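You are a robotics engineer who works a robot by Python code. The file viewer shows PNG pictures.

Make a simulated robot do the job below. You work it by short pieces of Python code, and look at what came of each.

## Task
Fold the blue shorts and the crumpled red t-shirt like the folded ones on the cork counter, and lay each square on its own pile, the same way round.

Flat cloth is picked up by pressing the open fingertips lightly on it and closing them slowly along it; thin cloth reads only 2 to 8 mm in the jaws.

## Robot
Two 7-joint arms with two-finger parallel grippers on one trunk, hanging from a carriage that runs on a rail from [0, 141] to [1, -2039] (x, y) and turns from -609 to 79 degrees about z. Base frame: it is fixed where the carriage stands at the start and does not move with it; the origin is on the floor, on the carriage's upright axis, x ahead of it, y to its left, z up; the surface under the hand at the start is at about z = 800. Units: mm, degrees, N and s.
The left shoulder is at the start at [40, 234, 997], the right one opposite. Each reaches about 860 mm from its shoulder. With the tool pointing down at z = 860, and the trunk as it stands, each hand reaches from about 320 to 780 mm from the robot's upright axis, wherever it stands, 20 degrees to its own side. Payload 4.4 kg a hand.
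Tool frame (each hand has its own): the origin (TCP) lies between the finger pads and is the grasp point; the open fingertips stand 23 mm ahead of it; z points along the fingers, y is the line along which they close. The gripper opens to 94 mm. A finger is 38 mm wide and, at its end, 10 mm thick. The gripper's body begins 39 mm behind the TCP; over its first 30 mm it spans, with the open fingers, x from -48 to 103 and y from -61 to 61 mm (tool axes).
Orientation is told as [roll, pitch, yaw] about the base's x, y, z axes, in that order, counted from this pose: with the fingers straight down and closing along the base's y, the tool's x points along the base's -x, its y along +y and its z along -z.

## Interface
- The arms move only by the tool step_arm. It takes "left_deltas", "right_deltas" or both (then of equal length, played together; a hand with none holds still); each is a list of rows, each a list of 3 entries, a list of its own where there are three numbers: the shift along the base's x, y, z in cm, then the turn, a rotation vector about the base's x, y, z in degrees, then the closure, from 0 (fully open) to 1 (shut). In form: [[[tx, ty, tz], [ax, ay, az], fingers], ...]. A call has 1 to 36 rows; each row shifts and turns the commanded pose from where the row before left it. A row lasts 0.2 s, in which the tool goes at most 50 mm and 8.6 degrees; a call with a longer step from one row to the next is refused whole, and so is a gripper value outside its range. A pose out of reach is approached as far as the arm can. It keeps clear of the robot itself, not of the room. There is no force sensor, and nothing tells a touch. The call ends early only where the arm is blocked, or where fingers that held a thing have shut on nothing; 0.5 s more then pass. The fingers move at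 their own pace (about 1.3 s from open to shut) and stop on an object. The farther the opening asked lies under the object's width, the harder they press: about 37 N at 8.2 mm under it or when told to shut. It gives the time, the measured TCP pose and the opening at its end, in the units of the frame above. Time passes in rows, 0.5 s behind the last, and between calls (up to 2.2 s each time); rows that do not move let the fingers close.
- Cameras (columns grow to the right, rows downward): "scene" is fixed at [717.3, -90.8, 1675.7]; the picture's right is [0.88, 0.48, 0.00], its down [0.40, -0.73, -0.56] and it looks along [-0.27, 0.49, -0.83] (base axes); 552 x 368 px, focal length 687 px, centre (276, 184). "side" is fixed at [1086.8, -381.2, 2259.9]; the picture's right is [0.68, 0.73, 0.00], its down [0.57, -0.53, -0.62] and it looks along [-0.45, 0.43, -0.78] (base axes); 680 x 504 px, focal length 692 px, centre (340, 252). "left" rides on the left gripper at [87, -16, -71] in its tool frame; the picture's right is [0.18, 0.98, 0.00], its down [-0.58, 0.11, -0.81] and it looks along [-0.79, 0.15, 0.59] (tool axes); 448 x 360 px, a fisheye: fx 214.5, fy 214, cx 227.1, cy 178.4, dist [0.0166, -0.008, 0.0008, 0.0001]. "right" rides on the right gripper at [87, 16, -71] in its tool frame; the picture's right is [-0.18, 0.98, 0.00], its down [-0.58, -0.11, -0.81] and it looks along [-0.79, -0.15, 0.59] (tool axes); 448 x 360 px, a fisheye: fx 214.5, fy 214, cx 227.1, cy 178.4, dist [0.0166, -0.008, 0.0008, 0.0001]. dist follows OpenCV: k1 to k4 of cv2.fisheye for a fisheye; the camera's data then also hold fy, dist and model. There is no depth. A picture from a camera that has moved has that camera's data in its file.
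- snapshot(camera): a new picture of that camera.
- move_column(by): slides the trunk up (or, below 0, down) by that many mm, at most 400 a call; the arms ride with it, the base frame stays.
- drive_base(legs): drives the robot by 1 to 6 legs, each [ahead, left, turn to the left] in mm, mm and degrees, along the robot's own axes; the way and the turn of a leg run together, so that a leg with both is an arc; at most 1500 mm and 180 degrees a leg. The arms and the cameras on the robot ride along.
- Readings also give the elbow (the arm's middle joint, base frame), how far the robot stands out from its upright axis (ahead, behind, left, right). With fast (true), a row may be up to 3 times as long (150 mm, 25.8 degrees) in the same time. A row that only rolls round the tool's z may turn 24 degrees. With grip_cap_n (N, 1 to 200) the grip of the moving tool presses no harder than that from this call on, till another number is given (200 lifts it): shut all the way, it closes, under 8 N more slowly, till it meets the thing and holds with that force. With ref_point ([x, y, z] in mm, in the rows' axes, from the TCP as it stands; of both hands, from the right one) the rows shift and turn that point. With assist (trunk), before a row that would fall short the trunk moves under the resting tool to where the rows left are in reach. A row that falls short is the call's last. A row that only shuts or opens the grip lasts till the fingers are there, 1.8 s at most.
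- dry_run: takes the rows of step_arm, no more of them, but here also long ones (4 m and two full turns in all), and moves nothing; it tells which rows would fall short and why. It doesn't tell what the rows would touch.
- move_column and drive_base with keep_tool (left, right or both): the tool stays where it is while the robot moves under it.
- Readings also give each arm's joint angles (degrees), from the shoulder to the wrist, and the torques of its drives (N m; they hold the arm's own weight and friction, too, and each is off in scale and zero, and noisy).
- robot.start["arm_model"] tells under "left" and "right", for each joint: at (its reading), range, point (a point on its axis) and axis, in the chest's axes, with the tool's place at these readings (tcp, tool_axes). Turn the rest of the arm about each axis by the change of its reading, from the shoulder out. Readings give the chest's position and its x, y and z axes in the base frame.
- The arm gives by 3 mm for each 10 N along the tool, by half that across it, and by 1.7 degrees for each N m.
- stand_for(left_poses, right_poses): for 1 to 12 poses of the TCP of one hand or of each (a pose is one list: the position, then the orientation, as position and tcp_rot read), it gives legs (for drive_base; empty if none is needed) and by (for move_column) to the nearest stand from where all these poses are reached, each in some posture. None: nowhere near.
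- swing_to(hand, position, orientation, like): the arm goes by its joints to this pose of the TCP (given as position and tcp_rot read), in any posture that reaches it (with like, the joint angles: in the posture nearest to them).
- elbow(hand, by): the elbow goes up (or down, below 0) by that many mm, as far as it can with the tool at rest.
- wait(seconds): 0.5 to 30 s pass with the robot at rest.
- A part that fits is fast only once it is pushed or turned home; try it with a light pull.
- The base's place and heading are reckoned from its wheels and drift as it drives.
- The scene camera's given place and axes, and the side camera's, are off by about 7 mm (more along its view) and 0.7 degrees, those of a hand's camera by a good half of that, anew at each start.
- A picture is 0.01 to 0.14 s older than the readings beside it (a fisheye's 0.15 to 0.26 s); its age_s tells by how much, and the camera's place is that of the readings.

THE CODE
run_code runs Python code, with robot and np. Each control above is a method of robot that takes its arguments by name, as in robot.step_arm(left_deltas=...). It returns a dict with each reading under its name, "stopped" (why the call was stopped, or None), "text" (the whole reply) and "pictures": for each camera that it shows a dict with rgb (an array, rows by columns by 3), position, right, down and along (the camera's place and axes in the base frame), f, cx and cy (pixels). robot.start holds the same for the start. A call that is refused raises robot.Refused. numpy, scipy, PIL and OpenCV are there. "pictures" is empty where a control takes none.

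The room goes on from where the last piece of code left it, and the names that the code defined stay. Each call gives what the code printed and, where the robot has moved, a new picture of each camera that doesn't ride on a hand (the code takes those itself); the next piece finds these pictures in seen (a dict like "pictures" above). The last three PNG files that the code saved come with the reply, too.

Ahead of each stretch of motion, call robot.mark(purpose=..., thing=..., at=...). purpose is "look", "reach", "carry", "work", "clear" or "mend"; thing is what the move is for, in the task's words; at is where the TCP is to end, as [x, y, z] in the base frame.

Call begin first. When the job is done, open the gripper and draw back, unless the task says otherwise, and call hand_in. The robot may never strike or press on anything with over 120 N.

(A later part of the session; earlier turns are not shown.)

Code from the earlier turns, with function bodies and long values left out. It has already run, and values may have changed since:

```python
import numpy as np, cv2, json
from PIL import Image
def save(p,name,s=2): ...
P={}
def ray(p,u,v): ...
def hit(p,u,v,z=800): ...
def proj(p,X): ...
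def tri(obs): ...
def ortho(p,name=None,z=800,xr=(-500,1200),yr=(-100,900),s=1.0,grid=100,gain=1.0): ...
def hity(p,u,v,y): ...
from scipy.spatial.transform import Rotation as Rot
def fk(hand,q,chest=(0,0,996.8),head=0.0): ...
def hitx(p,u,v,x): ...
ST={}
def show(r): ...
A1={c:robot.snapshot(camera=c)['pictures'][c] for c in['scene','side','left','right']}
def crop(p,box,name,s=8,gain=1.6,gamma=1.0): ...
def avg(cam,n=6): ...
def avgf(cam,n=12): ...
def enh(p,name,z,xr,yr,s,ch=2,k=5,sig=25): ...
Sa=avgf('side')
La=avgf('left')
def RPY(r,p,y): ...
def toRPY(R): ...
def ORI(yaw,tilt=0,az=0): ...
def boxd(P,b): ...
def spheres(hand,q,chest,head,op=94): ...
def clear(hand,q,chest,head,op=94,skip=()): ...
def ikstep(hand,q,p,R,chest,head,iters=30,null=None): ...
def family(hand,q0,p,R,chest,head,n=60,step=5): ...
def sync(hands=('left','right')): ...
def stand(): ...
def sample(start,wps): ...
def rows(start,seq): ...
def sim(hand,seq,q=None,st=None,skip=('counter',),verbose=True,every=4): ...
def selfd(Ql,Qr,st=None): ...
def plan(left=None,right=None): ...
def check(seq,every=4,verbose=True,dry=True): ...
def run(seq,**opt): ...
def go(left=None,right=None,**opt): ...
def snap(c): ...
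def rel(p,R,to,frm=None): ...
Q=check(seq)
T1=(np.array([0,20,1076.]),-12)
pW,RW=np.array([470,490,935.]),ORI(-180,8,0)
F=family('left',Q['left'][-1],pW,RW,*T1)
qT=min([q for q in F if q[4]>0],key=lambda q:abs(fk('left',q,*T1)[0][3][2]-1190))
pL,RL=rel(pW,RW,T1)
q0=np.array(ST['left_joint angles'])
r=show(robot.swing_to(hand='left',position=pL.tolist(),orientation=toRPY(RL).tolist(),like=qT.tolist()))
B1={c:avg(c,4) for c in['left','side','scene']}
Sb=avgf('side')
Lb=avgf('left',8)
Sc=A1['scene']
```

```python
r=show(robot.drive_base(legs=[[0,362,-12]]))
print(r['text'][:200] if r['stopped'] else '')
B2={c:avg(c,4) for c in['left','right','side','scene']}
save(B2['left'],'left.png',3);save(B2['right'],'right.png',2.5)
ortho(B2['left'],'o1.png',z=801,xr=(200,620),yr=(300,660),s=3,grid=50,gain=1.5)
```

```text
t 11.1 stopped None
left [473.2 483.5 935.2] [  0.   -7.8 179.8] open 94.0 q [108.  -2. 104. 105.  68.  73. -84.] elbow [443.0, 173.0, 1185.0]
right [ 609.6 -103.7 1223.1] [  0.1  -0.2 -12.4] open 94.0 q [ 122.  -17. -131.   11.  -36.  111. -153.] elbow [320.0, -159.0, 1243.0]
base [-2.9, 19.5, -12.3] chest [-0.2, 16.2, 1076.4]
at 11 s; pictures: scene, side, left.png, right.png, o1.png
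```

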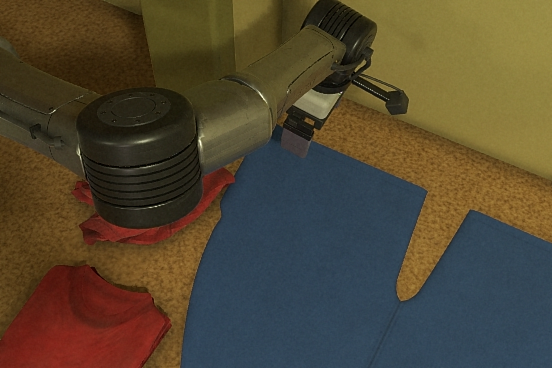

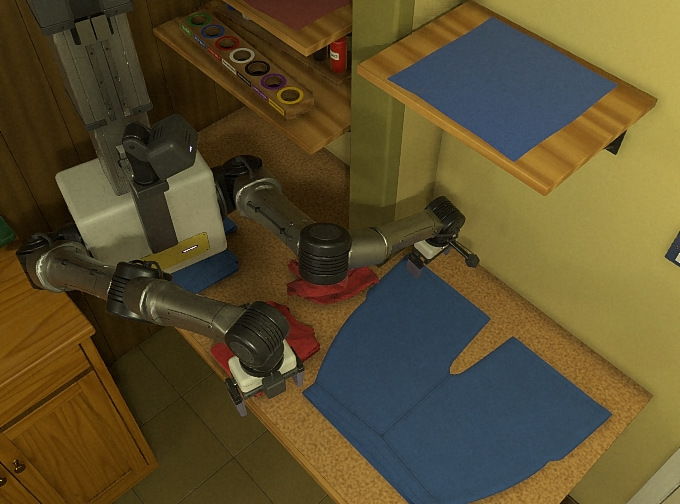

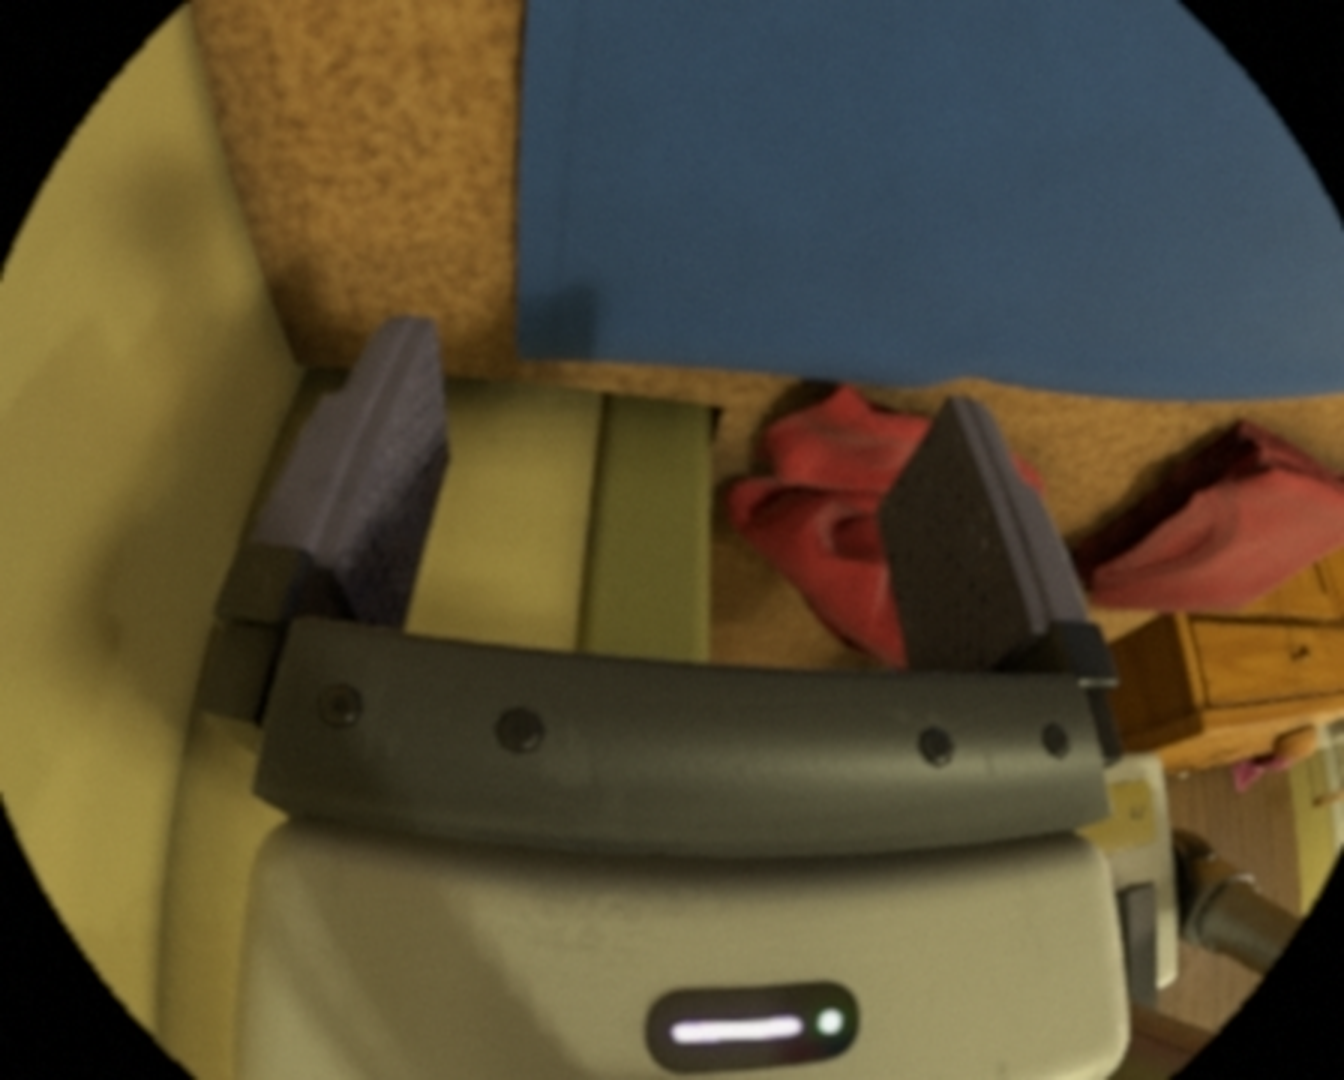

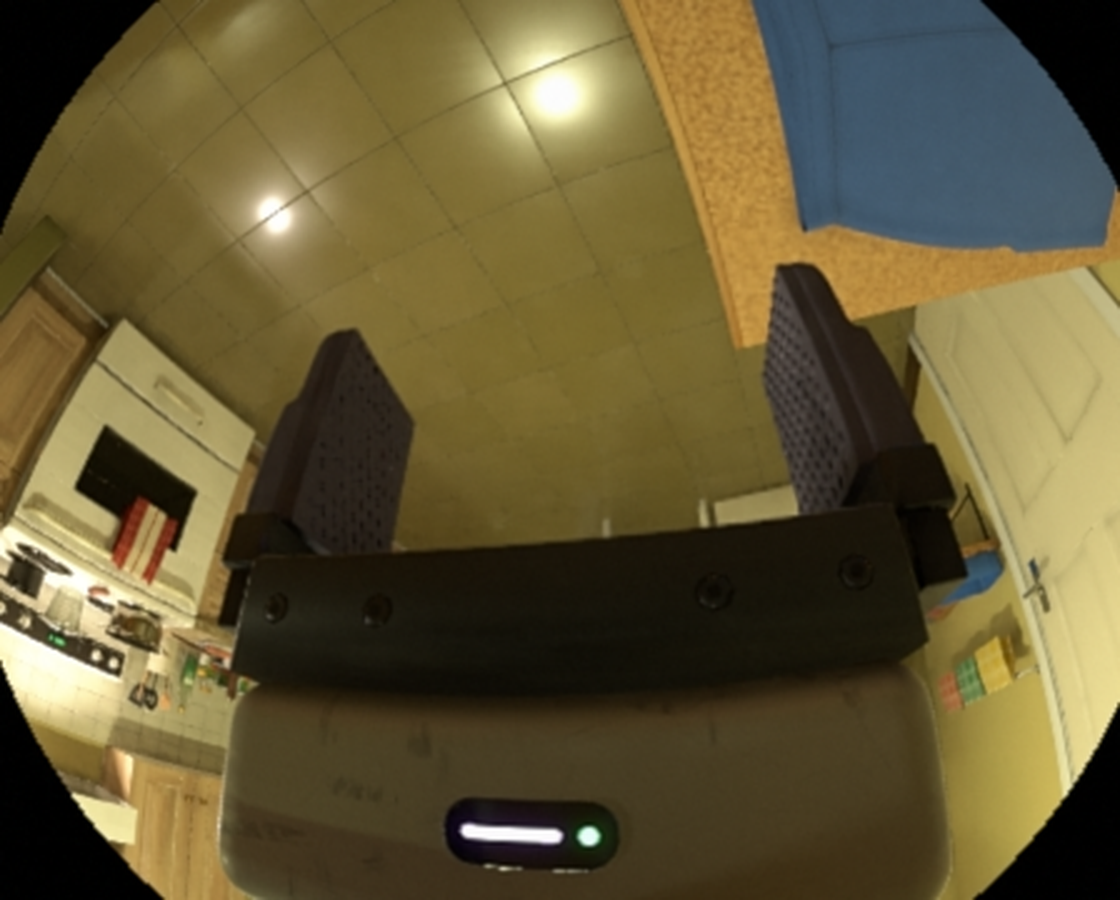

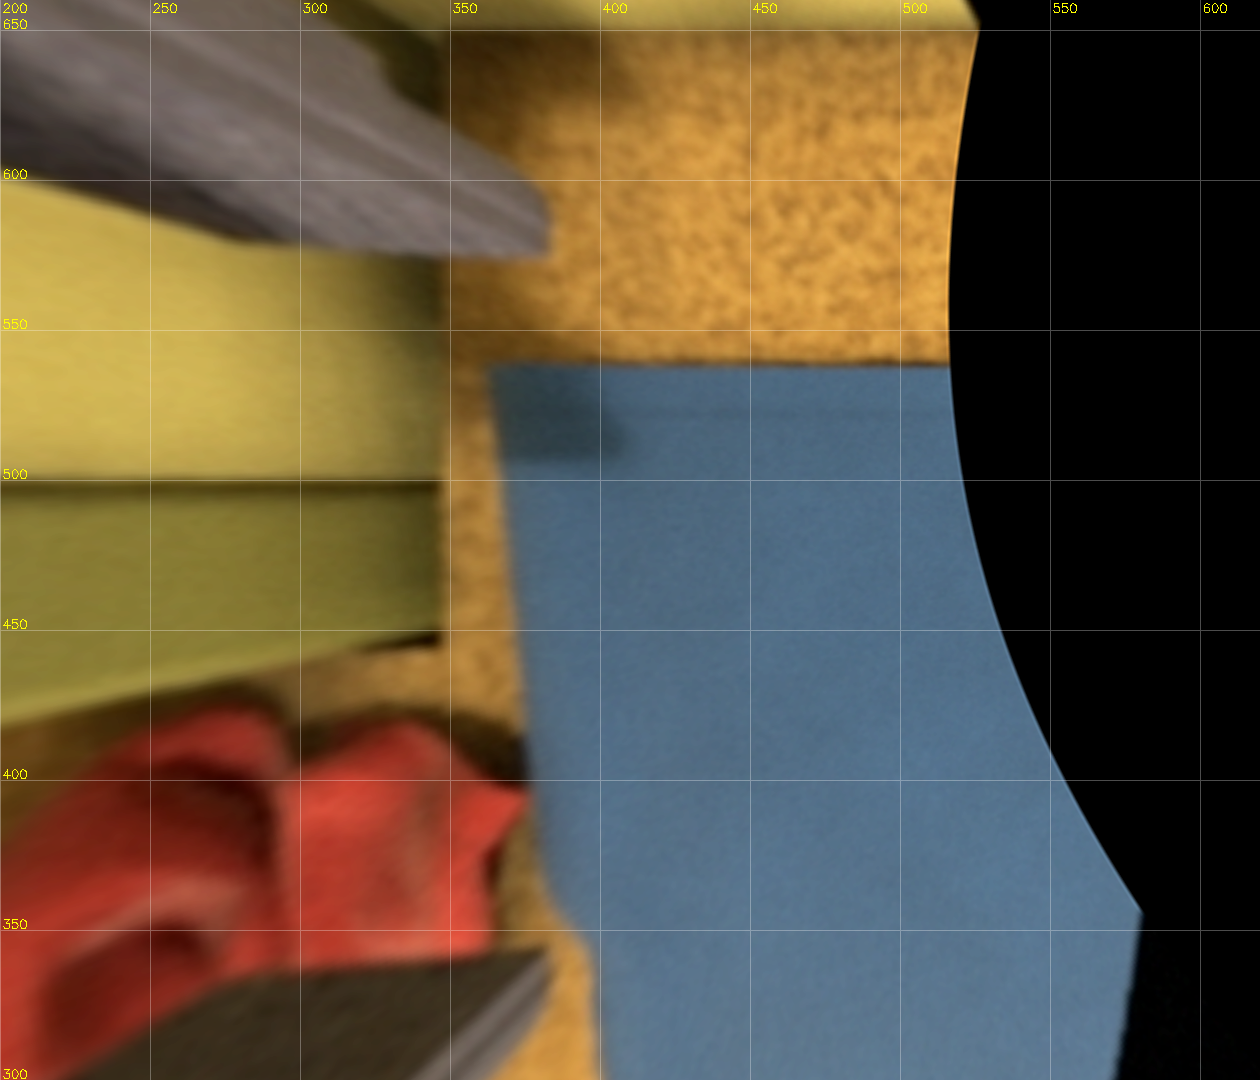

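```python
from scipy.optimize import least_squares
from scipy import ndimage as ndi
# background images of the fixed cameras
views={'side':A1['side'],'side2':B2['side'],'scene':B2['scene'],'scene2':A1['scene'],'L0':P['left'],'L1':La,'L2':Lb,'L3':B2['left'],'R0':P['right'],'R3':B2['right']}
XR,YR=(-400,1040),(-40,650)
def orthof(p,z=800,xr=XR,yr=YR,s=1):
    xs=np.arange(xr[0],xr[1],1/s);ys=np.arange(yr[1],yr[0],-1/s);X,Y=np.meshgrid(xs,ys)
    uv=proj(p,np.stack([X,Y,np.full_like(X,z)],-1)).astype(np.float32)
    return cv2.remap(np.asarray(p['rgb']).astype(np.float32),uv[...,0],uv[...,1],cv2.INTER_CUBIC),uv
OV={}
for k,p in views.items():
    im,uv=orthof(p);r_,g_,b_=im[...,0],im[...,1],im[...,2]
    m=(r_>30)&(g_/(r_+1)>.55)&(g_/(r_+1)<.8)&(b_/(r_+1)<.42)
    m=ndi.binary_erosion(ndi.binary_closing(m,iterations=2),iterations=3)
    g=im.sum(-1);g=cv2.GaussianBlur(g,(0,0),1.5)/(cv2.GaussianBlur(g,(0,0),7)+1)-1
    OV[k]=(g.astype(np.float32),m)
M=[];W=22;Sr=22
pairs=[('side','scene'),('side','scene2')]+[(a,b) for a in('side','scene') for b in('L0','L1','L2','L3','R0','R3')]+[('L1','L2'),('L0','L3'),('R0','R3'),('L1','R0')]
for a,b in pairs:
    ga,ma=OV[a];gb,mb=OV[b];c=0;ds=[]
    for r0 in range(W+2,ga.shape[0]-W-2,20):
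        for c0 in range(W+2,ga.shape[1]-W-2,20):
            if mb[r0-W:r0+W,c0-W:c0+W].mean()<.9 or ma[r0-W:r0+W,c0-W:c0+W].mean()<.8: continue
            gp=np.pad(ga,Sr)[r0-W:r0+W+2*Sr,c0-W:c0+W+2*Sr] if False else cv2.getRectSubPix(ga,(2*W+2*Sr,2*W+2*Sr),(c0-.5,r0-.5))
            res=cv2.matchTemplate(gp,gb[r0-W:r0+W,c0-W:c0+W],cv2.TM_CCOEFF_NORMED);_,mx,_,(j,i)=cv2.minMaxLoc(res)
            if mx<.55 or min(i,j)<1 or max(i,j)>=2*Sr: continue
            dj=.5*(res[i,j-1]-res[i,j+1])/(res[i,j-1]-2*mx+res[i,j+1]);di=.5*(res[i-1,j]-res[i+1,j])/(res[i-1,j]-2*mx+res[i+1,j])
            Xb=np.array([XR[0]+c0,YR[1]-r0,800.]);Xa=Xb+[j+dj-Sr,-(i+di-Sr),0]
            M.append((a,proj(views[a],Xa),b,proj(views[b],Xb)));ds.append(Xa-Xb)
    print(a,b,len(ds),np.median(ds,0).round(1) if ds else '')
```

```text
side scene 133 [11.  19.3  0. ]
side scene2 195 [10.8 18.3  0. ]
side L0 37 [-1.7  3.4  0. ]
side L1 70 [-2.9  1.8  0. ]
side L2 73 [-0.6  4.4  0. ]
side L3 26 [0.3 4.3 0. ]
side R0 44 [-1.5  4.9  0. ]
side R3 17 [-1.5  4.5  0. ]
scene L0 24 [-13.4 -12.3   0. ]
scene L1 16 [ -9.2 -17.1   0. ]
scene L2 36 [ -9.5 -11.8   0. ]
scene L3 12 [-8.  -5.2  0. ]
scene R0 1 [-13.5  -9.9   0. ]
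scene R3 0 
L1 L2 6 [-2.1  4.2  0. ]
L0 L3 5 [0.5 1.3 0. ]
R0 R3 47 [ 1.1 -0.5  0. ]
L1 R0 78 [4.  3.3 0. ]
at 11 s; pictures: none, as the robot has not moved
```

```python
def camof(k): return {'s':k[:5] if k.startswith('scene') else 'side','L':'left','R':'right'}[k[0]]
def corr(p,c):
    A=np.array([p['right'],p['down'],p['along']]).T
    u,_,vt=np.linalg.svd(A);A=u@vt
    q=dict(p);q['position']=p['position']+A@c[:3];B=A@Rot.from_rotvec(np.radians(c[3:6])).as_matrix()
    q['right'],q['down'],q['along']=B.T;return q
names=['side','scene','left','right'];stands={'L1':0,'L2':0,'L3':1,'R3':1}
G={}
for a,ua,b,ub in M: G.setdefault((a,b),[]).append(np.r_[ua,ub])
G={k:np.array(v) for k,v in G.items()}
def unpack(x): return {n:x[6*i:6*i+6] for i,n in enumerate(names)},x[24],x[25:].reshape(2,2)
def resid(x):
    C,z,od=unpack(x);out=[]
    V={}
    for k,p in views.items():
        V[k]=corr(p,C[camof(k)])
        if k in stands: V[k]['position']=V[k]['position']+np.r_[od[stands[k]],0]
    for (a,b),g in G.items():
        d=(hit(V[a],g[:,0],g[:,1],z)-hit(V[b],g[:,2],g[:,3],z))[:,:2]
        out.append((d/np.sqrt(1+(d**2).sum(1,keepdims=True)/4)**.9).ravel()/0.8/np.sqrt(max(1,len(g)/15)))
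    for n in names:
        s=1 if n in('side','scene') else .55
        out.append(C[n]/(s*np.array([5,5,9,.5,.5,.5])))
    out.append([(z-800)/4]);out.append(od.ravel()/[.5,2,.5,2])
    return np.concatenate(out)
x0=np.zeros(29);x0[24]=800
def resid0(x):
    C,z,od=unpack(x);out=[]
    for (a,b),g in G.items():
        d=(hit(corr(views[a],C[camof(a)]),g[:,0],g[:,1],z)-hit(corr(views[b],C[camof(b)]),g[:,2],g[:,3],z))[:,:2];out.append(d.ravel()/3)
    out.append((x-x0)/np.r_[np.tile([5,5,9,.5,.5,.5],4),4,1,1,1,1]);return np.concatenate(out)
s0=least_squares(resid0,x0,loss='soft_l1');sol=least_squares(resid,s0.x)
CAL,ZT,od=unpack(sol.x);print({k:v.round(2) for k,v in CAL.items()},ZT,od)
print('sd z',np.sqrt(np.linalg.inv(sol.jac.T@sol.jac)[24,24]))
for (a,b),g in G.items():
    d=(hit(corr(views[a],CAL[camof(a)]),g[:,0],g[:,1],ZT)-hit(corr(views[b],CAL[camof(b)]),g[:,2],g[:,3],ZT))[:,:2];print(a,b,np.median(d,0).round(1),np.median(abs(d),0).round(1))
def pic(c,n=3):
    p=avgf(c,n);return corr(p,CAL[c])
Sc_=corr(Sa,CAL['side'])
enh(Sc_,'e1.png',804,(330,1050),(20,580),2)
ortho(corr(B2['left'],CAL['left']),'o1.png',z=803,xr=(300,520),yr=(400,600),s=4,grid=20,gain=1.5)
```

```text
{'side': array([-1.15,  0.99, -5.21, -0.12, -0.1 , -0.35]), 'scene': array([-3.81,  1.28, -3.62,  0.22,  0.93, -0.08]), 'left': array([-0.78, -0.96,  2.82, -0.02,  0.04, -0.  ]), 'right': array([ 0.16,  1.07, -0.55, -0.12,  0.12, -0.1 ])} 800.314338389605 [[ 0.39490068 -3.27791744]
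 [ 1.30688614 -0.58888934]]
sd z 1.8502382842504985
side scene [0. 0.] [0.1 0.1]
side scene2 [0.1 0. ] [0.1 0.1]
side L0 [-0.1  0.2] [0.4 0.3]
side L1 [ 0.4 -3.5] [0.4 3.5]
side L2 [ 0.5 -3.2] [1.  3.2]
side L3 [ 1.5 -0.9] [1.5 0.9]
side R0 [-0.  -0.1] [0.1 0.2]
side R3 [ 1.1 -0.4] [1.1 0.5]
scene L0 [-0.3  0.1] [0.3 0.2]
scene L1 [ 1.3 -3.5] [1.3 3.5]
scene L2 [ 0.4 -2.9] [0.7 3. ]
scene L3 [ 1.1 -0.8] [1.1 0.8]
scene R0 [ 0.  -0.6] [0.  0.6]
L1 L2 [0.5 2.6] [0.5 2.6]
L0 L3 [ 1.6 -0.6] [1.6 0.6]
R0 R3 [ 1.5 -0.5] [1.5 0.5]
L1 R0 [0.  3.1] [0.3 3.1]
at 11 s; pictures: e1.png, o1.png
```

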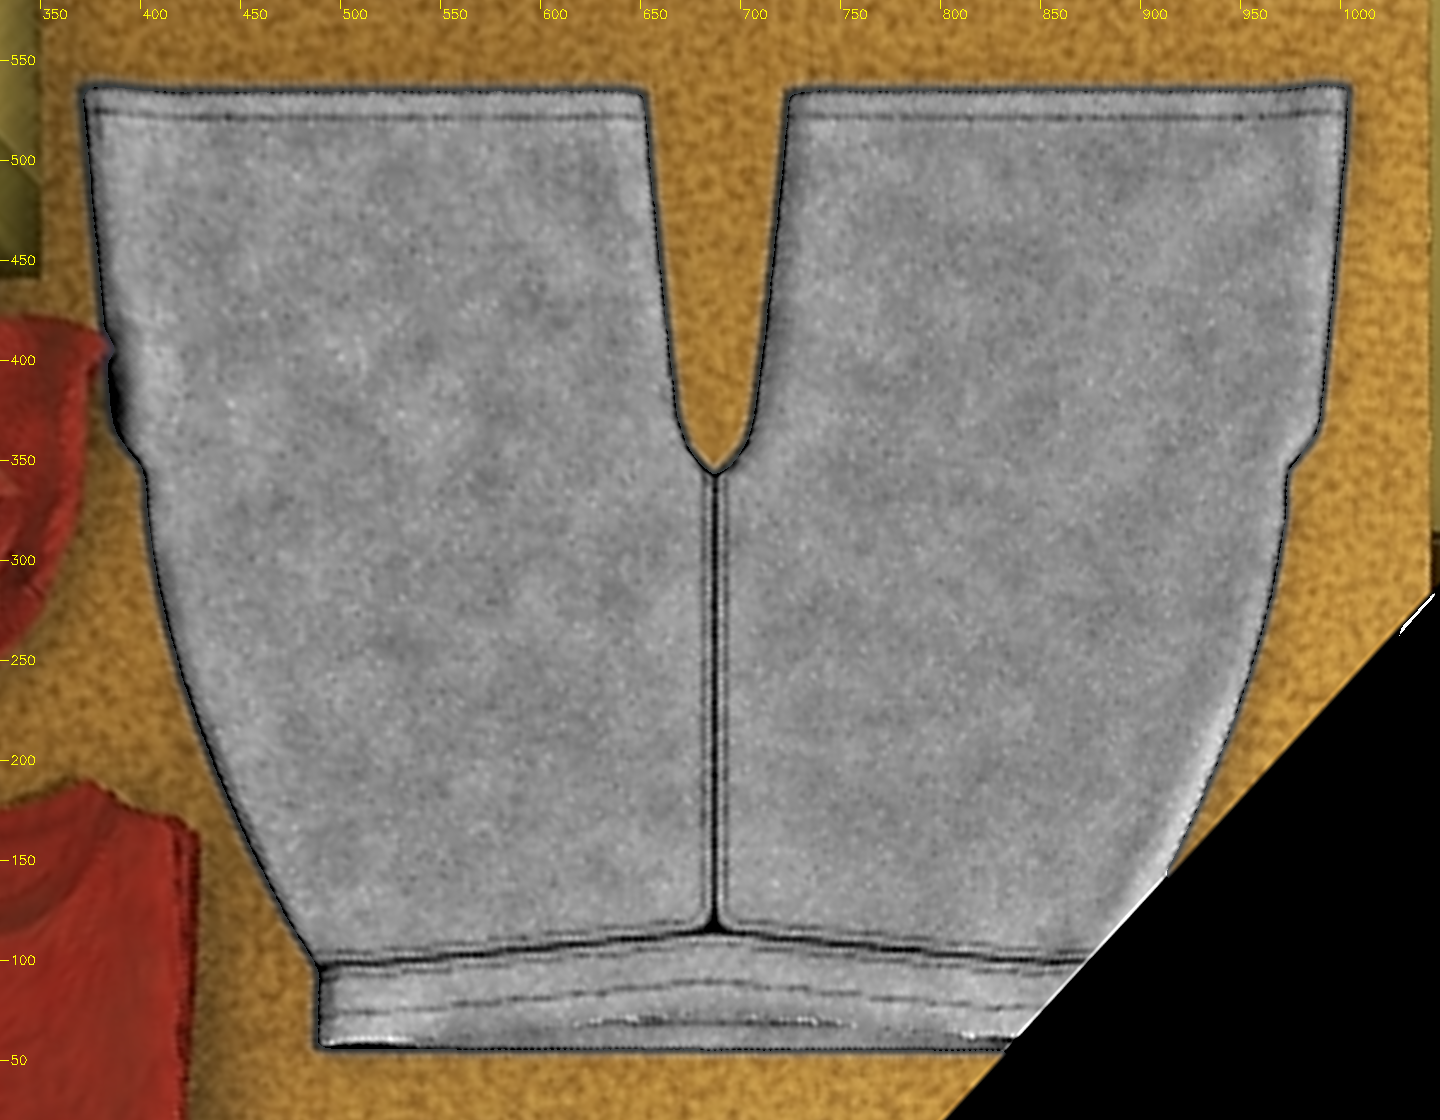

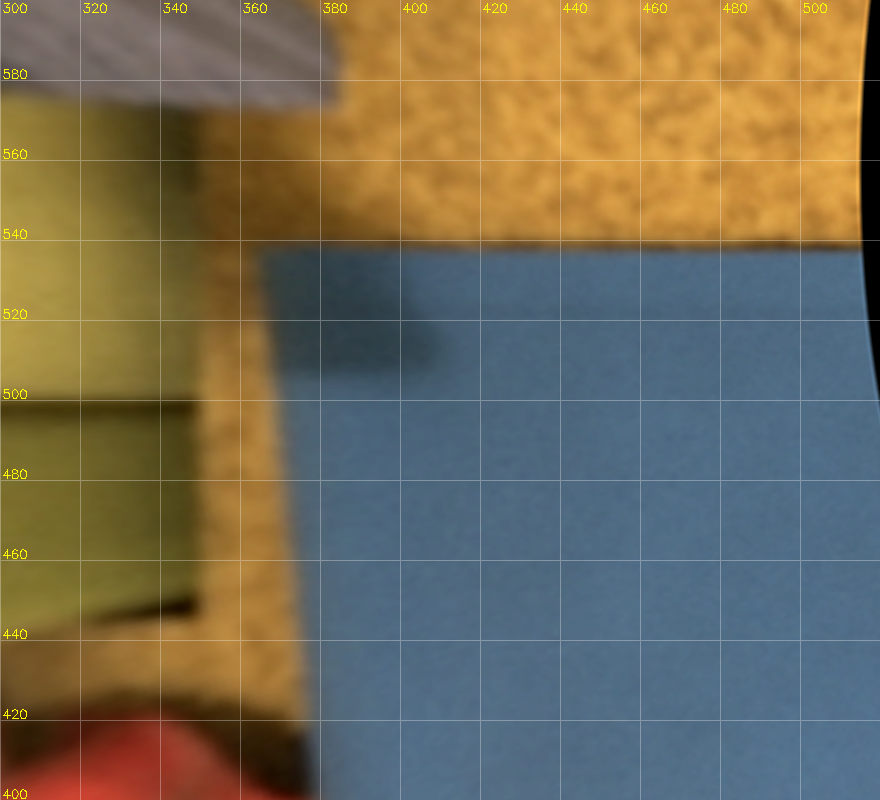

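```python
sync()
RLg=ORI(-180,6,0);RRg=ORI(-90)
seq=plan(left=[(6,[440,500,890],RLg,60),(8,[405,507,836],None,46)],right=[(9,[535,45,930],ORI(-70),60),(5,[518,78,836],RRg,46)])
Q=check(seq)
```

```text
left 3 [452. 495. 906.] [107.  -0. 107. 109.  72.  69. -89.] el [ 448.  187. 1176.] err 0 0 [(59, 'pillar', 'wrist'), (72, 'shelfL', 'sh')]
  left 7 [429. 503. 874.] [105.   2. 109. 112.  76.  66. -95.] el [ 453.  201. 1162.] err 0 0 [(35, 'pillar', 'wrist'), (67, 'wall', 'body')]
  left 11 [410. 506. 844.] [103.   4. 112. 114.  80.  63. -99.] el [ 457.  213. 1147.] err 0 0 [(16, 'pillar', 'wrist'), (64, 'wall', 'body')]
  left 13 [405. 507. 836.] [ 102.    5.  113.  114.   81.   62. -100.] el [ 458.  217. 1143.] err 0 0 [(11, 'pillar', 'wrist'), (63, 'wall', 'body')]
left worst ((11, 'pillar', 'wrist'), 13)
  right 3 [ 578.  -40. 1104.] [ 129.   -9. -132.   57.  -31.   81. -109.] el [ 296. -205. 1292.] err 0 0 [(142, 'cab', 'sh'), (230, 'bluepile', 'sh')]
  right 7 [541.  34. 957.] [ 125.  -19. -139.   70.  -27.   60.  -75.] el [ 309. -150. 1259.] err 0 0 [(142, 'cab', 'sh'), (173, 'redpile', 'body')]
  right 11 [522.  70. 861.] [ 114.  -21. -136.   70.  -41.   54.  -46.] el [ 336. -138. 1194.] err 0 0 [(76, 'redpile', 'body'), (142, 'cab', 'sh')]
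  right 13 [518.  78. 836.] [ 110.  -21. -134.   69.  -47.   54.  -34.] el [ 343. -138. 1170.] err 0 0 [(52, 'redpile', 'body'), (142, 'cab', 'sh')]
right worst ((52, 'redpile', 'body'), 13)
arm-arm (49, 5, 'elbow', 'cam')
left_deltas 14 max step 11.4 0.3
right_deltas 14 max step 45.1 6.4
every row is in reach
at 11 s; pictures: scene, side
```

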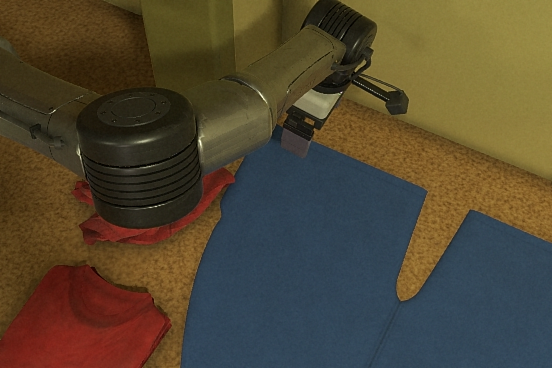

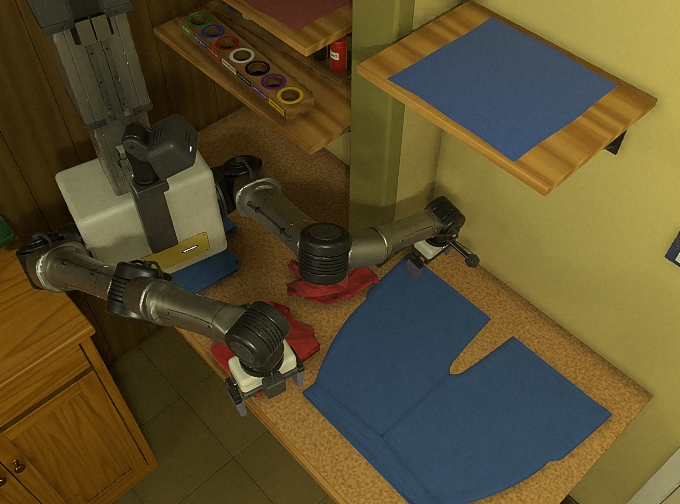

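```python
def overlay(p,box,name,s=5):
    a=crop(p,box,None,s=s,gain=2.5,gamma=0.8).copy()
    for h in('left','right'):
        for c,r_,n in spheres(h,ST[h+'_joint angles'],*stand(),ST[h+'_opening']):
            uv=proj(p,c);d=(c-p['position'])@p['along']
            if d>50: cv2.circle(a,(int((uv[0]-box[0]+.5)*s),int((uv[1]-box[1]+.5)*s)),int(r_*p['f']/d*s),(0,255,255),1)
    Image.fromarray(a).save(name)
overlay(corr(B2['scene'],CAL['scene']),(60,0,430,250),'c1.png',4)
overlay(corr(B2['side'],CAL['side']),(180,140,500,430),'c2.png',4)
```

```text
at 11 s; pictures: c1.png, c2.png
```

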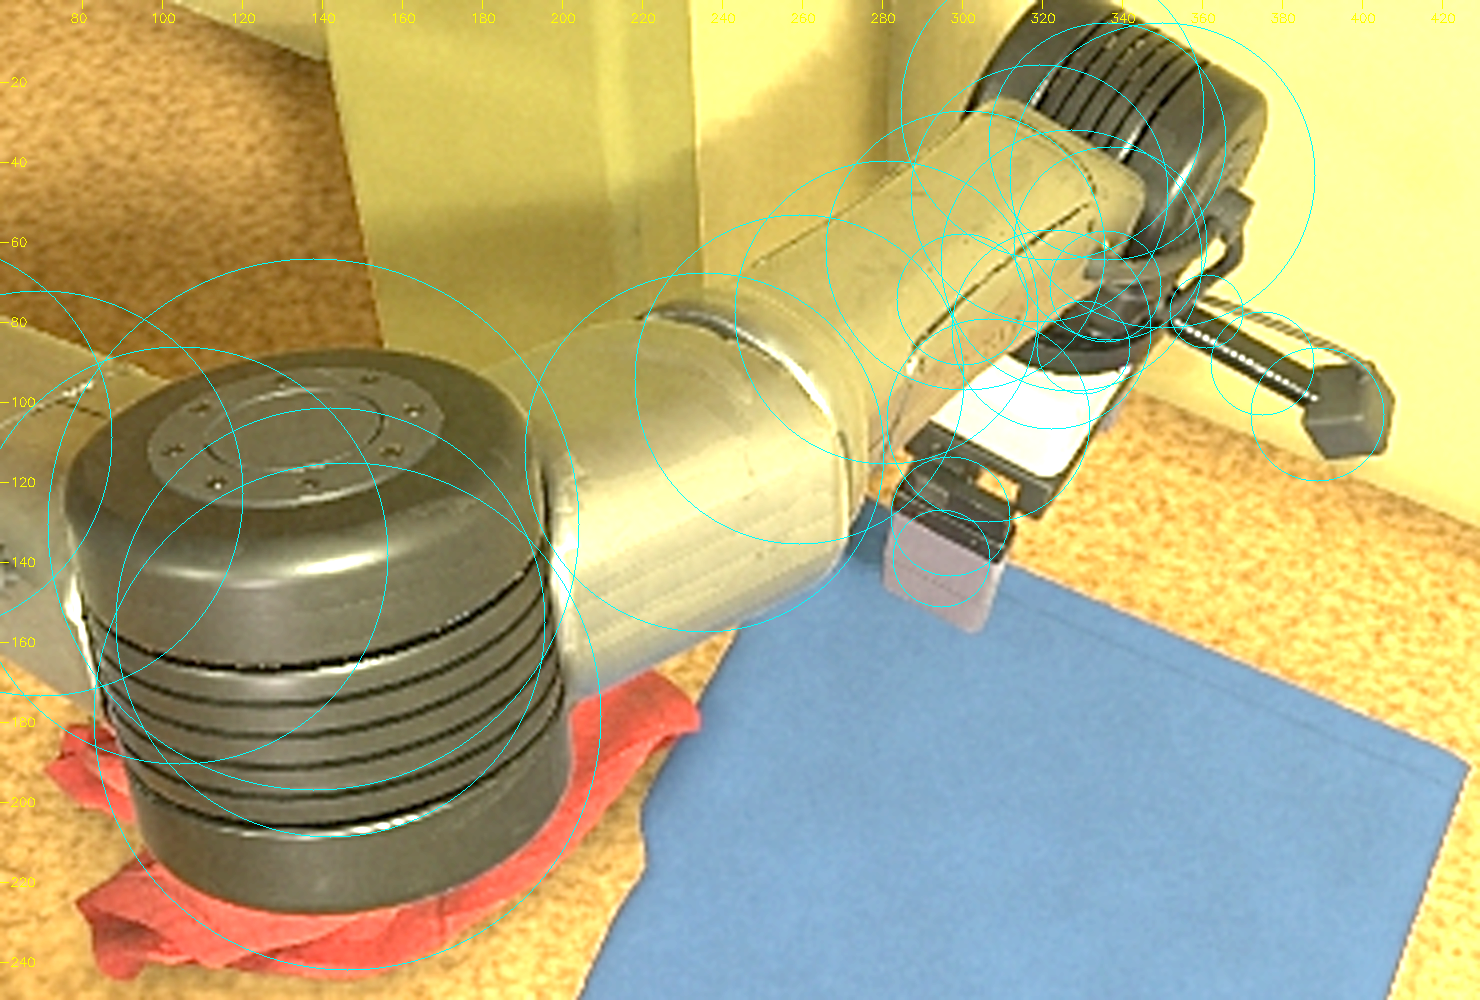

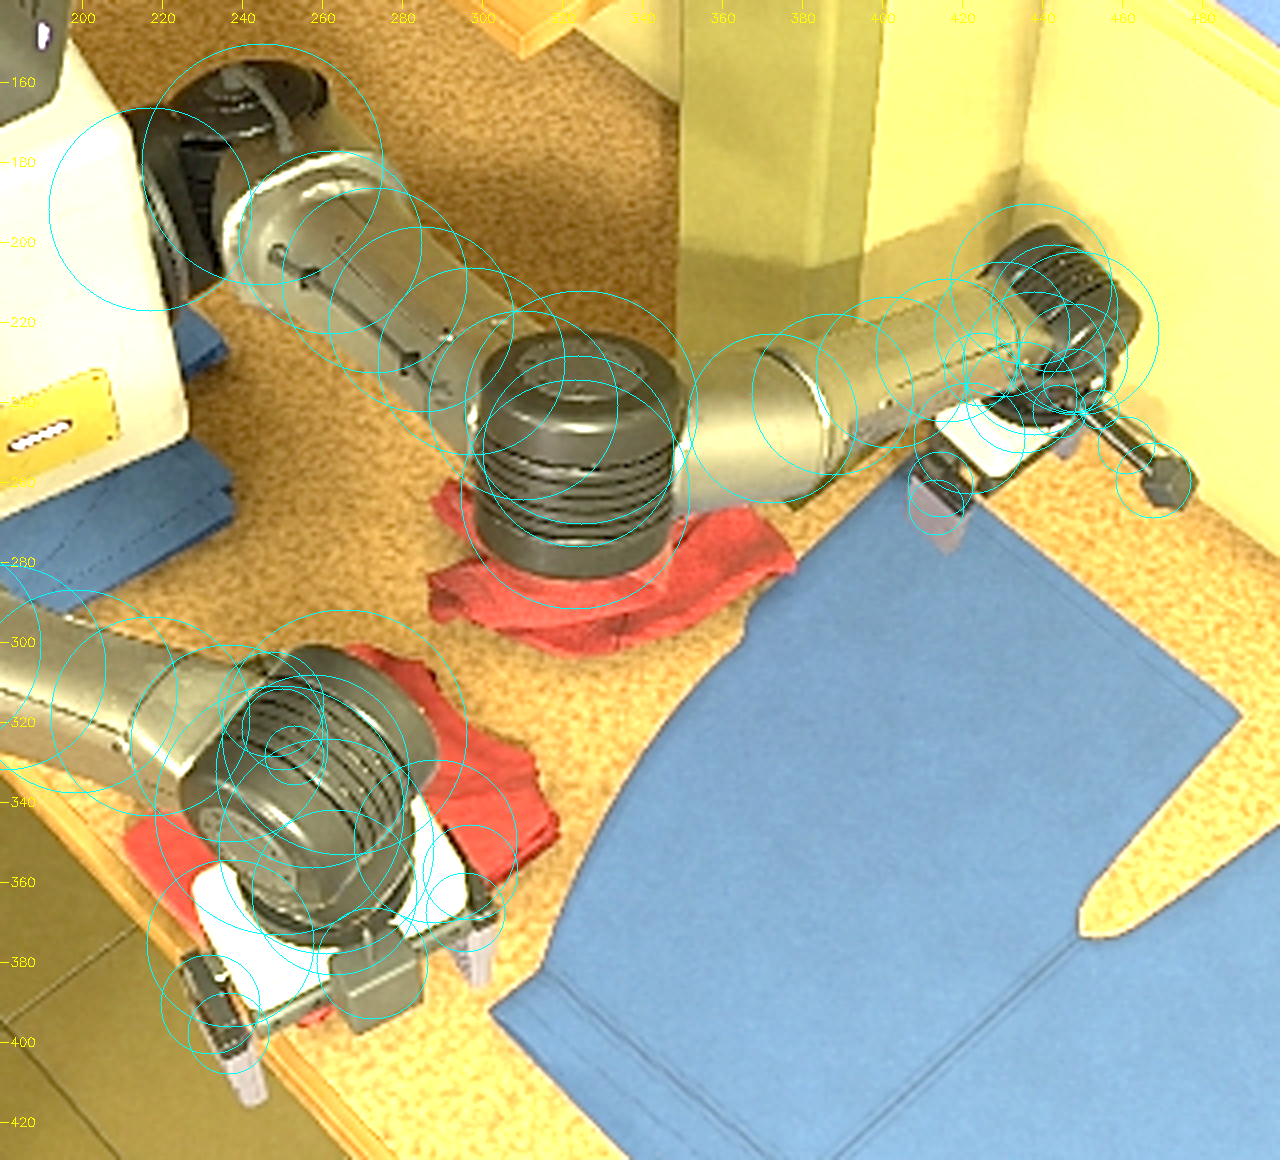

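```python
robot.mark(purpose='reach',thing='the blue shorts',at=[405,507,825])
r=run(seq)
def hands(n=2,s=2,gain=1.3):
    pl,pr=pic('left',n),pic('right',n)
    a=np.hstack([crop(p,(0,0,448,260),None,s=s,gain=gain,gamma=.8) for p in(pl,pr)]);Image.fromarray(a).save('hands.png');return pl,pr
pl,pr=hands()
a=ortho(pl,None,z=803,xr=(340,480),yr=(450,590),s=5,grid=20,gain=1.8);b=ortho(pr,None,z=803,xr=(450,590),yr=(20,160),s=5,grid=20,gain=1.5)
Image.fromarray(np.hstack([a,b])).save('o1.png')
```

```text
t 14.4 stopped None
left [404.7 507.5 836.4] [  0.   -5.7 179.8] open 45.6 q [ 102.    5.  113.  114.   82.   62. -101.] elbow [458.0, 218.0, 1144.0]
right [518.   78.  836.1] [ -0.2   0.  -90. ] open 46.1 q [ 100.  -15. -119.   69.  -67.   65.  -27.] elbow [359.0, -178.0, 1125.0]
base [-2.9, 19.8, -12.3] chest [0.0, 16.6, 1076.9]
left off cmd [-0.3  0.5  0.4] torq [15.59, -2.16, -7.63, -0.55, -0.09, -0.05, 0.04]
right off cmd [0.  0.  0.1] torq [19.55, 2.04, 6.05, -3.87, 0.12, 0.0, 0.07]
at 14 s; pictures: scene, side, hands.png, o1.png
```

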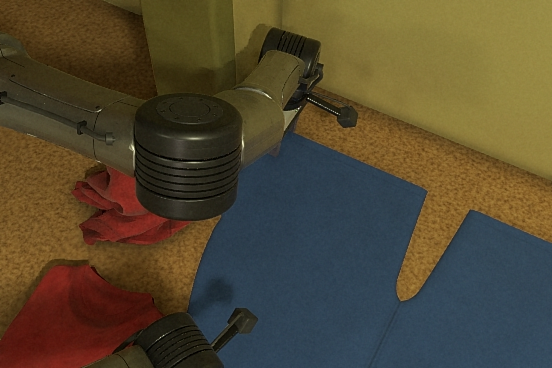

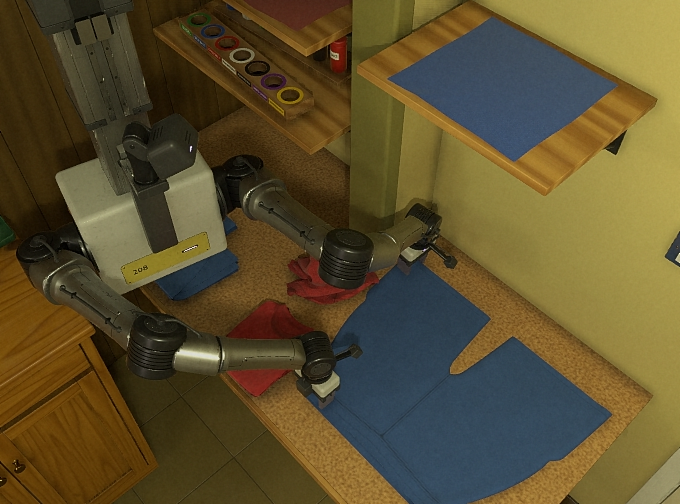

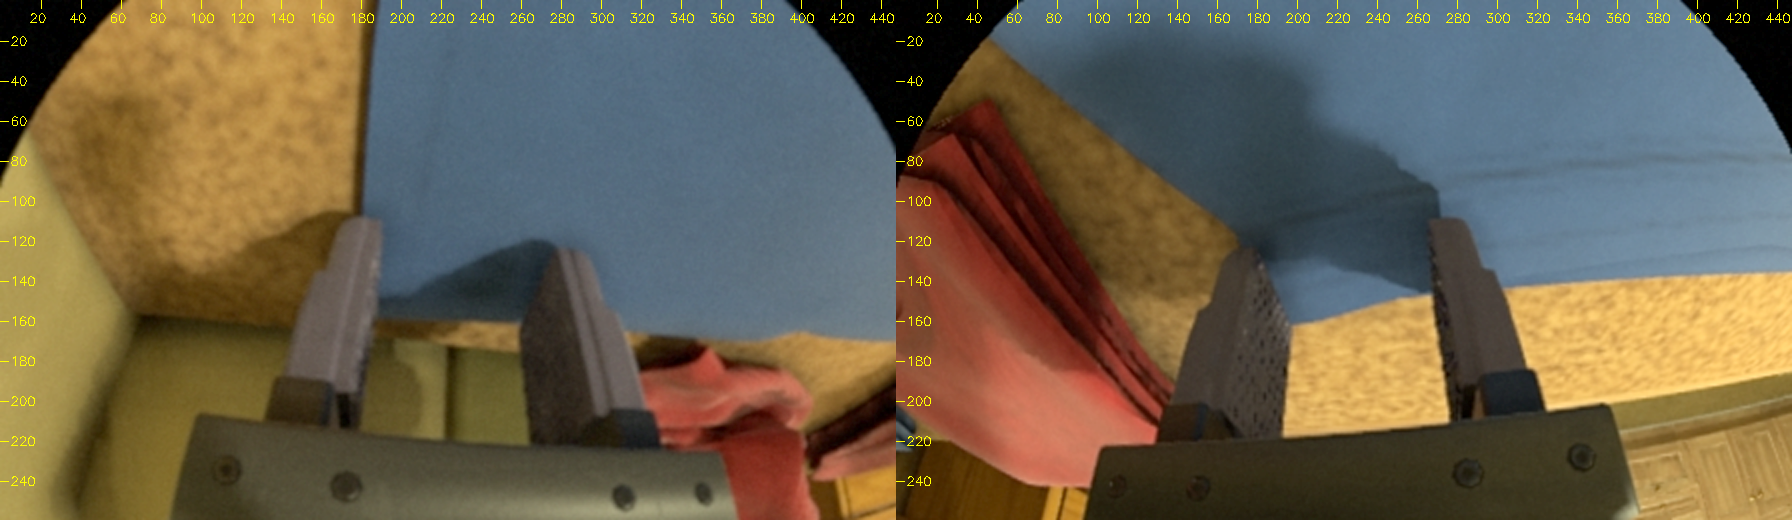

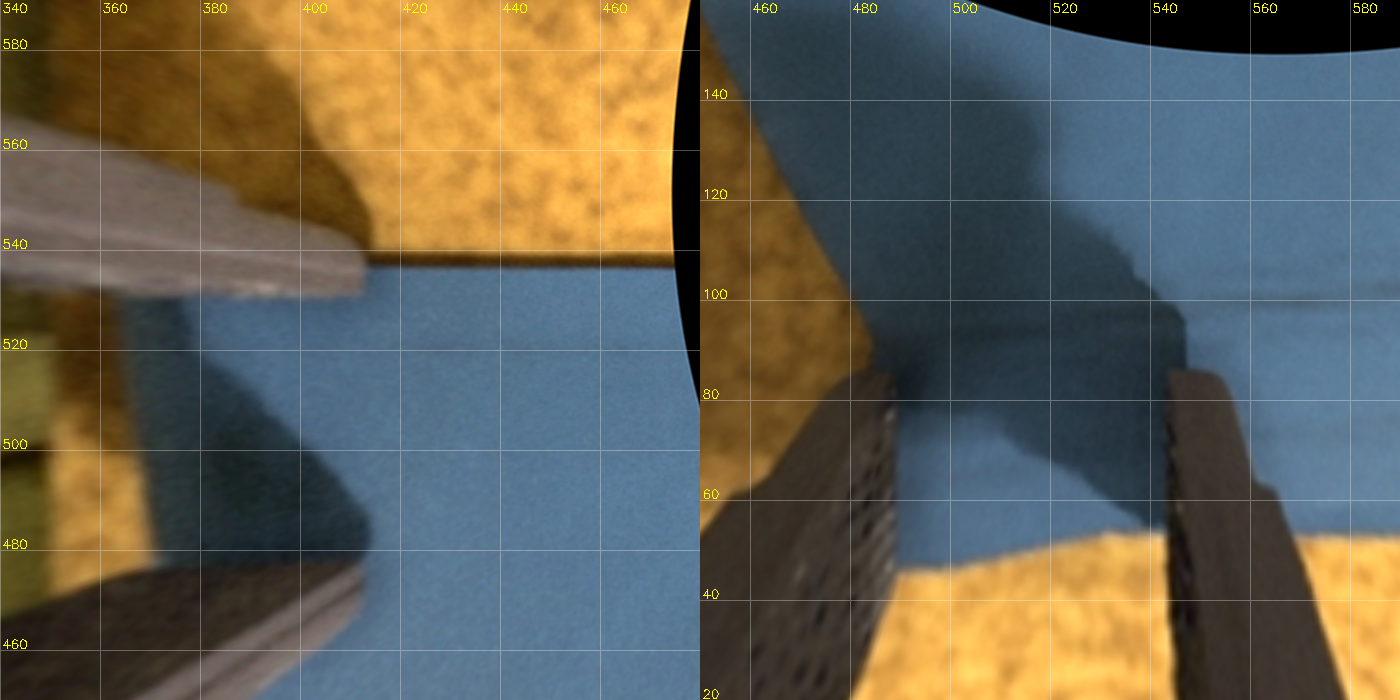

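```python
tq0={h:np.array(ST[h+'_joint torques']) for h in('left','right')}
def force(h,tq):
    pts,tcp,TA,ax=fk(h,ST[h+'_joint angles'],*stand());J=np.cross(ax,tcp-pts)/1000
    return -np.linalg.lstsq(J,np.array(ST[h+'_joint torques'])-tq,rcond=None)[0]
r=go(left=[(3,[405,506,825.5],None,None)],right=[(3,[517,77,823.5],None,None)])
for h in tq0: print(h,force(h,tq0[h]).round(1))
pl,pr=hands()
```

```text
t 15.5 stopped None
left [405.2 507.  828. ] [ -0.2  -5.6 179.8] open 45.6 q [ 102.    5.  114.  114.   83.   61. -101.] elbow [459.0, 218.0, 1138.0]
right [517.4  78.  826.6] [  0.    0.1 -89.8] open 45.9 q [  98.  -14. -117.   69.  -71.   66.  -26.] elbow [361.0, -183.0, 1111.0]
base [-2.9, 19.8, -12.3] chest [0.1, 16.9, 1076.6]
left off cmd [0.2 1.  2.5] torq [15.42, -2.21, -5.99, -0.23, 0.0, 0.21, -0.02]
right off cmd [0.4 1.  3.1] torq [17.25, 1.31, 4.92, -3.79, -0.09, -0.37, 0.07]
left [0.1 2.1 2.5]
right [-2.1 -2.   6. ]
at 15 s; pictures: scene, side, hands.png
```

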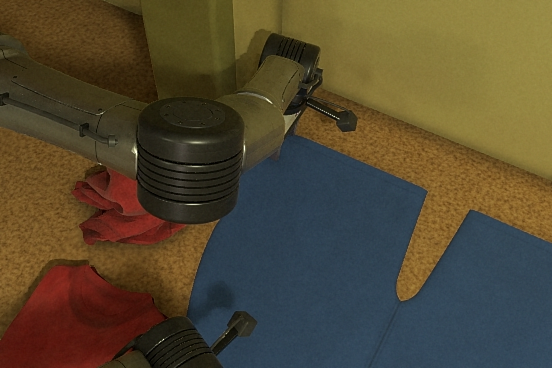

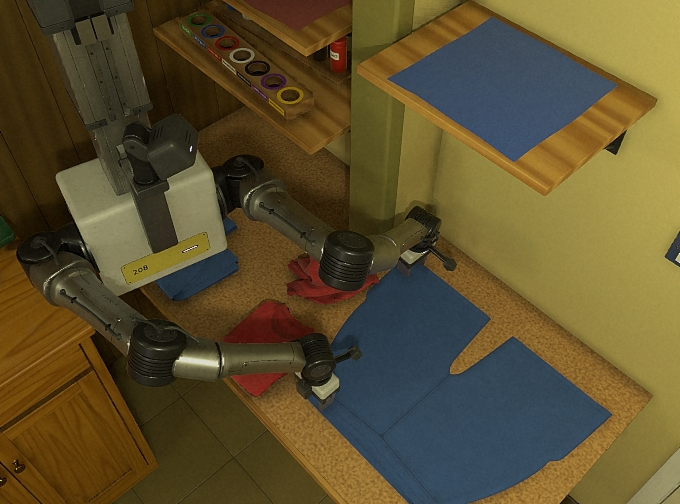

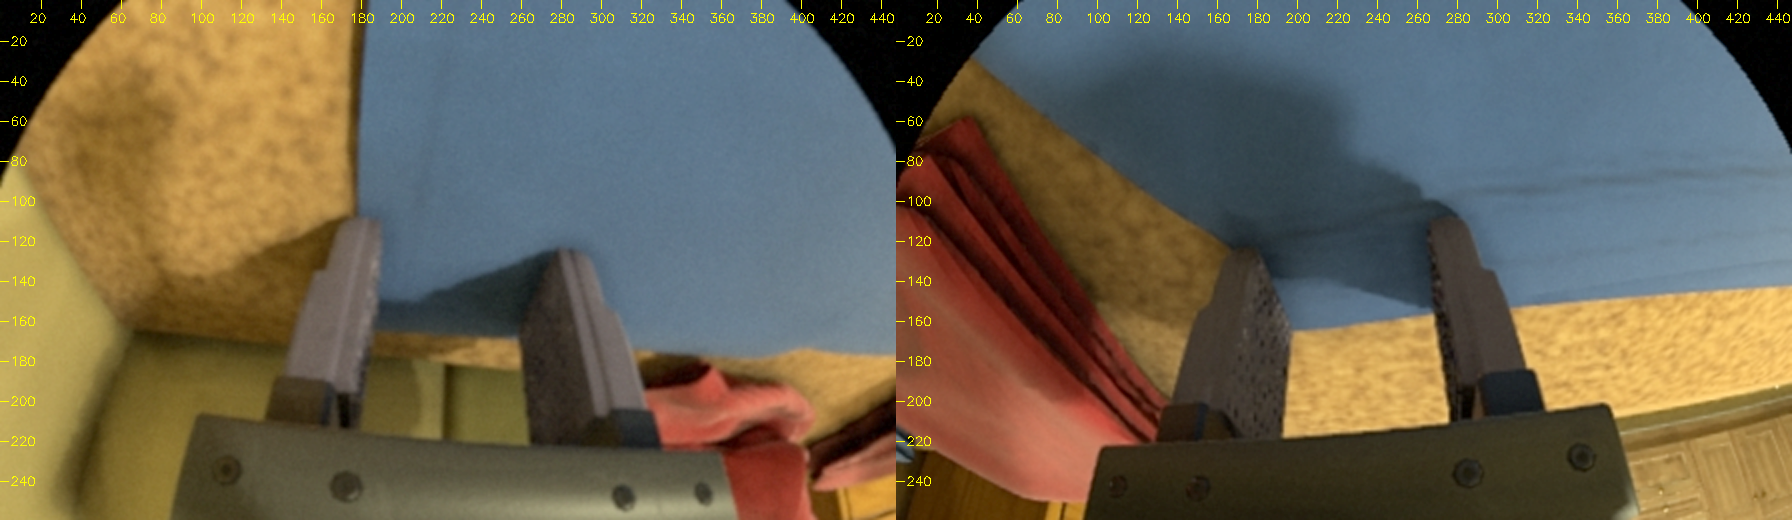

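```python
r=go(left=[(7,[405,491,825.5],None,15),(2,[405,487,825.8],None,0),(2,None,None,0)],right=[(7,[532,77,824],None,15),(2,[536,77,824.3],None,0),(2,None,None,0)])
pl,pr=hands()
```

```text
t 17.7 stopped None
left [405.3 489.4 828. ] [  -0.3   -6.  -179.8] open 2.4 q [ 102.    2.  115.  116.   83.   61. -100.] elbow [458.0, 200.0, 1140.0]
right [534.3  79.8 826.7] [ -0.2   0.1 -89.9] open 4.6 q [  96.  -15. -117.   63.  -70.   68.  -29.] elbow [361.0, -174.0, 1102.0]
base [-2.9, 19.8, -12.3] chest [-0.2, 17.5, 1076.4]
left off cmd [0.3 2.4 2.2] torq [15.56, -1.9, -5.26, 0.26, -0.3, 0.47, 0.04]
right off cmd [-1.7  2.8  2.4] torq [18.65, 2.97, 3.95, -4.93, -0.65, -0.22, 0.01]
at 18 s; pictures: scene, side, hands.png
```

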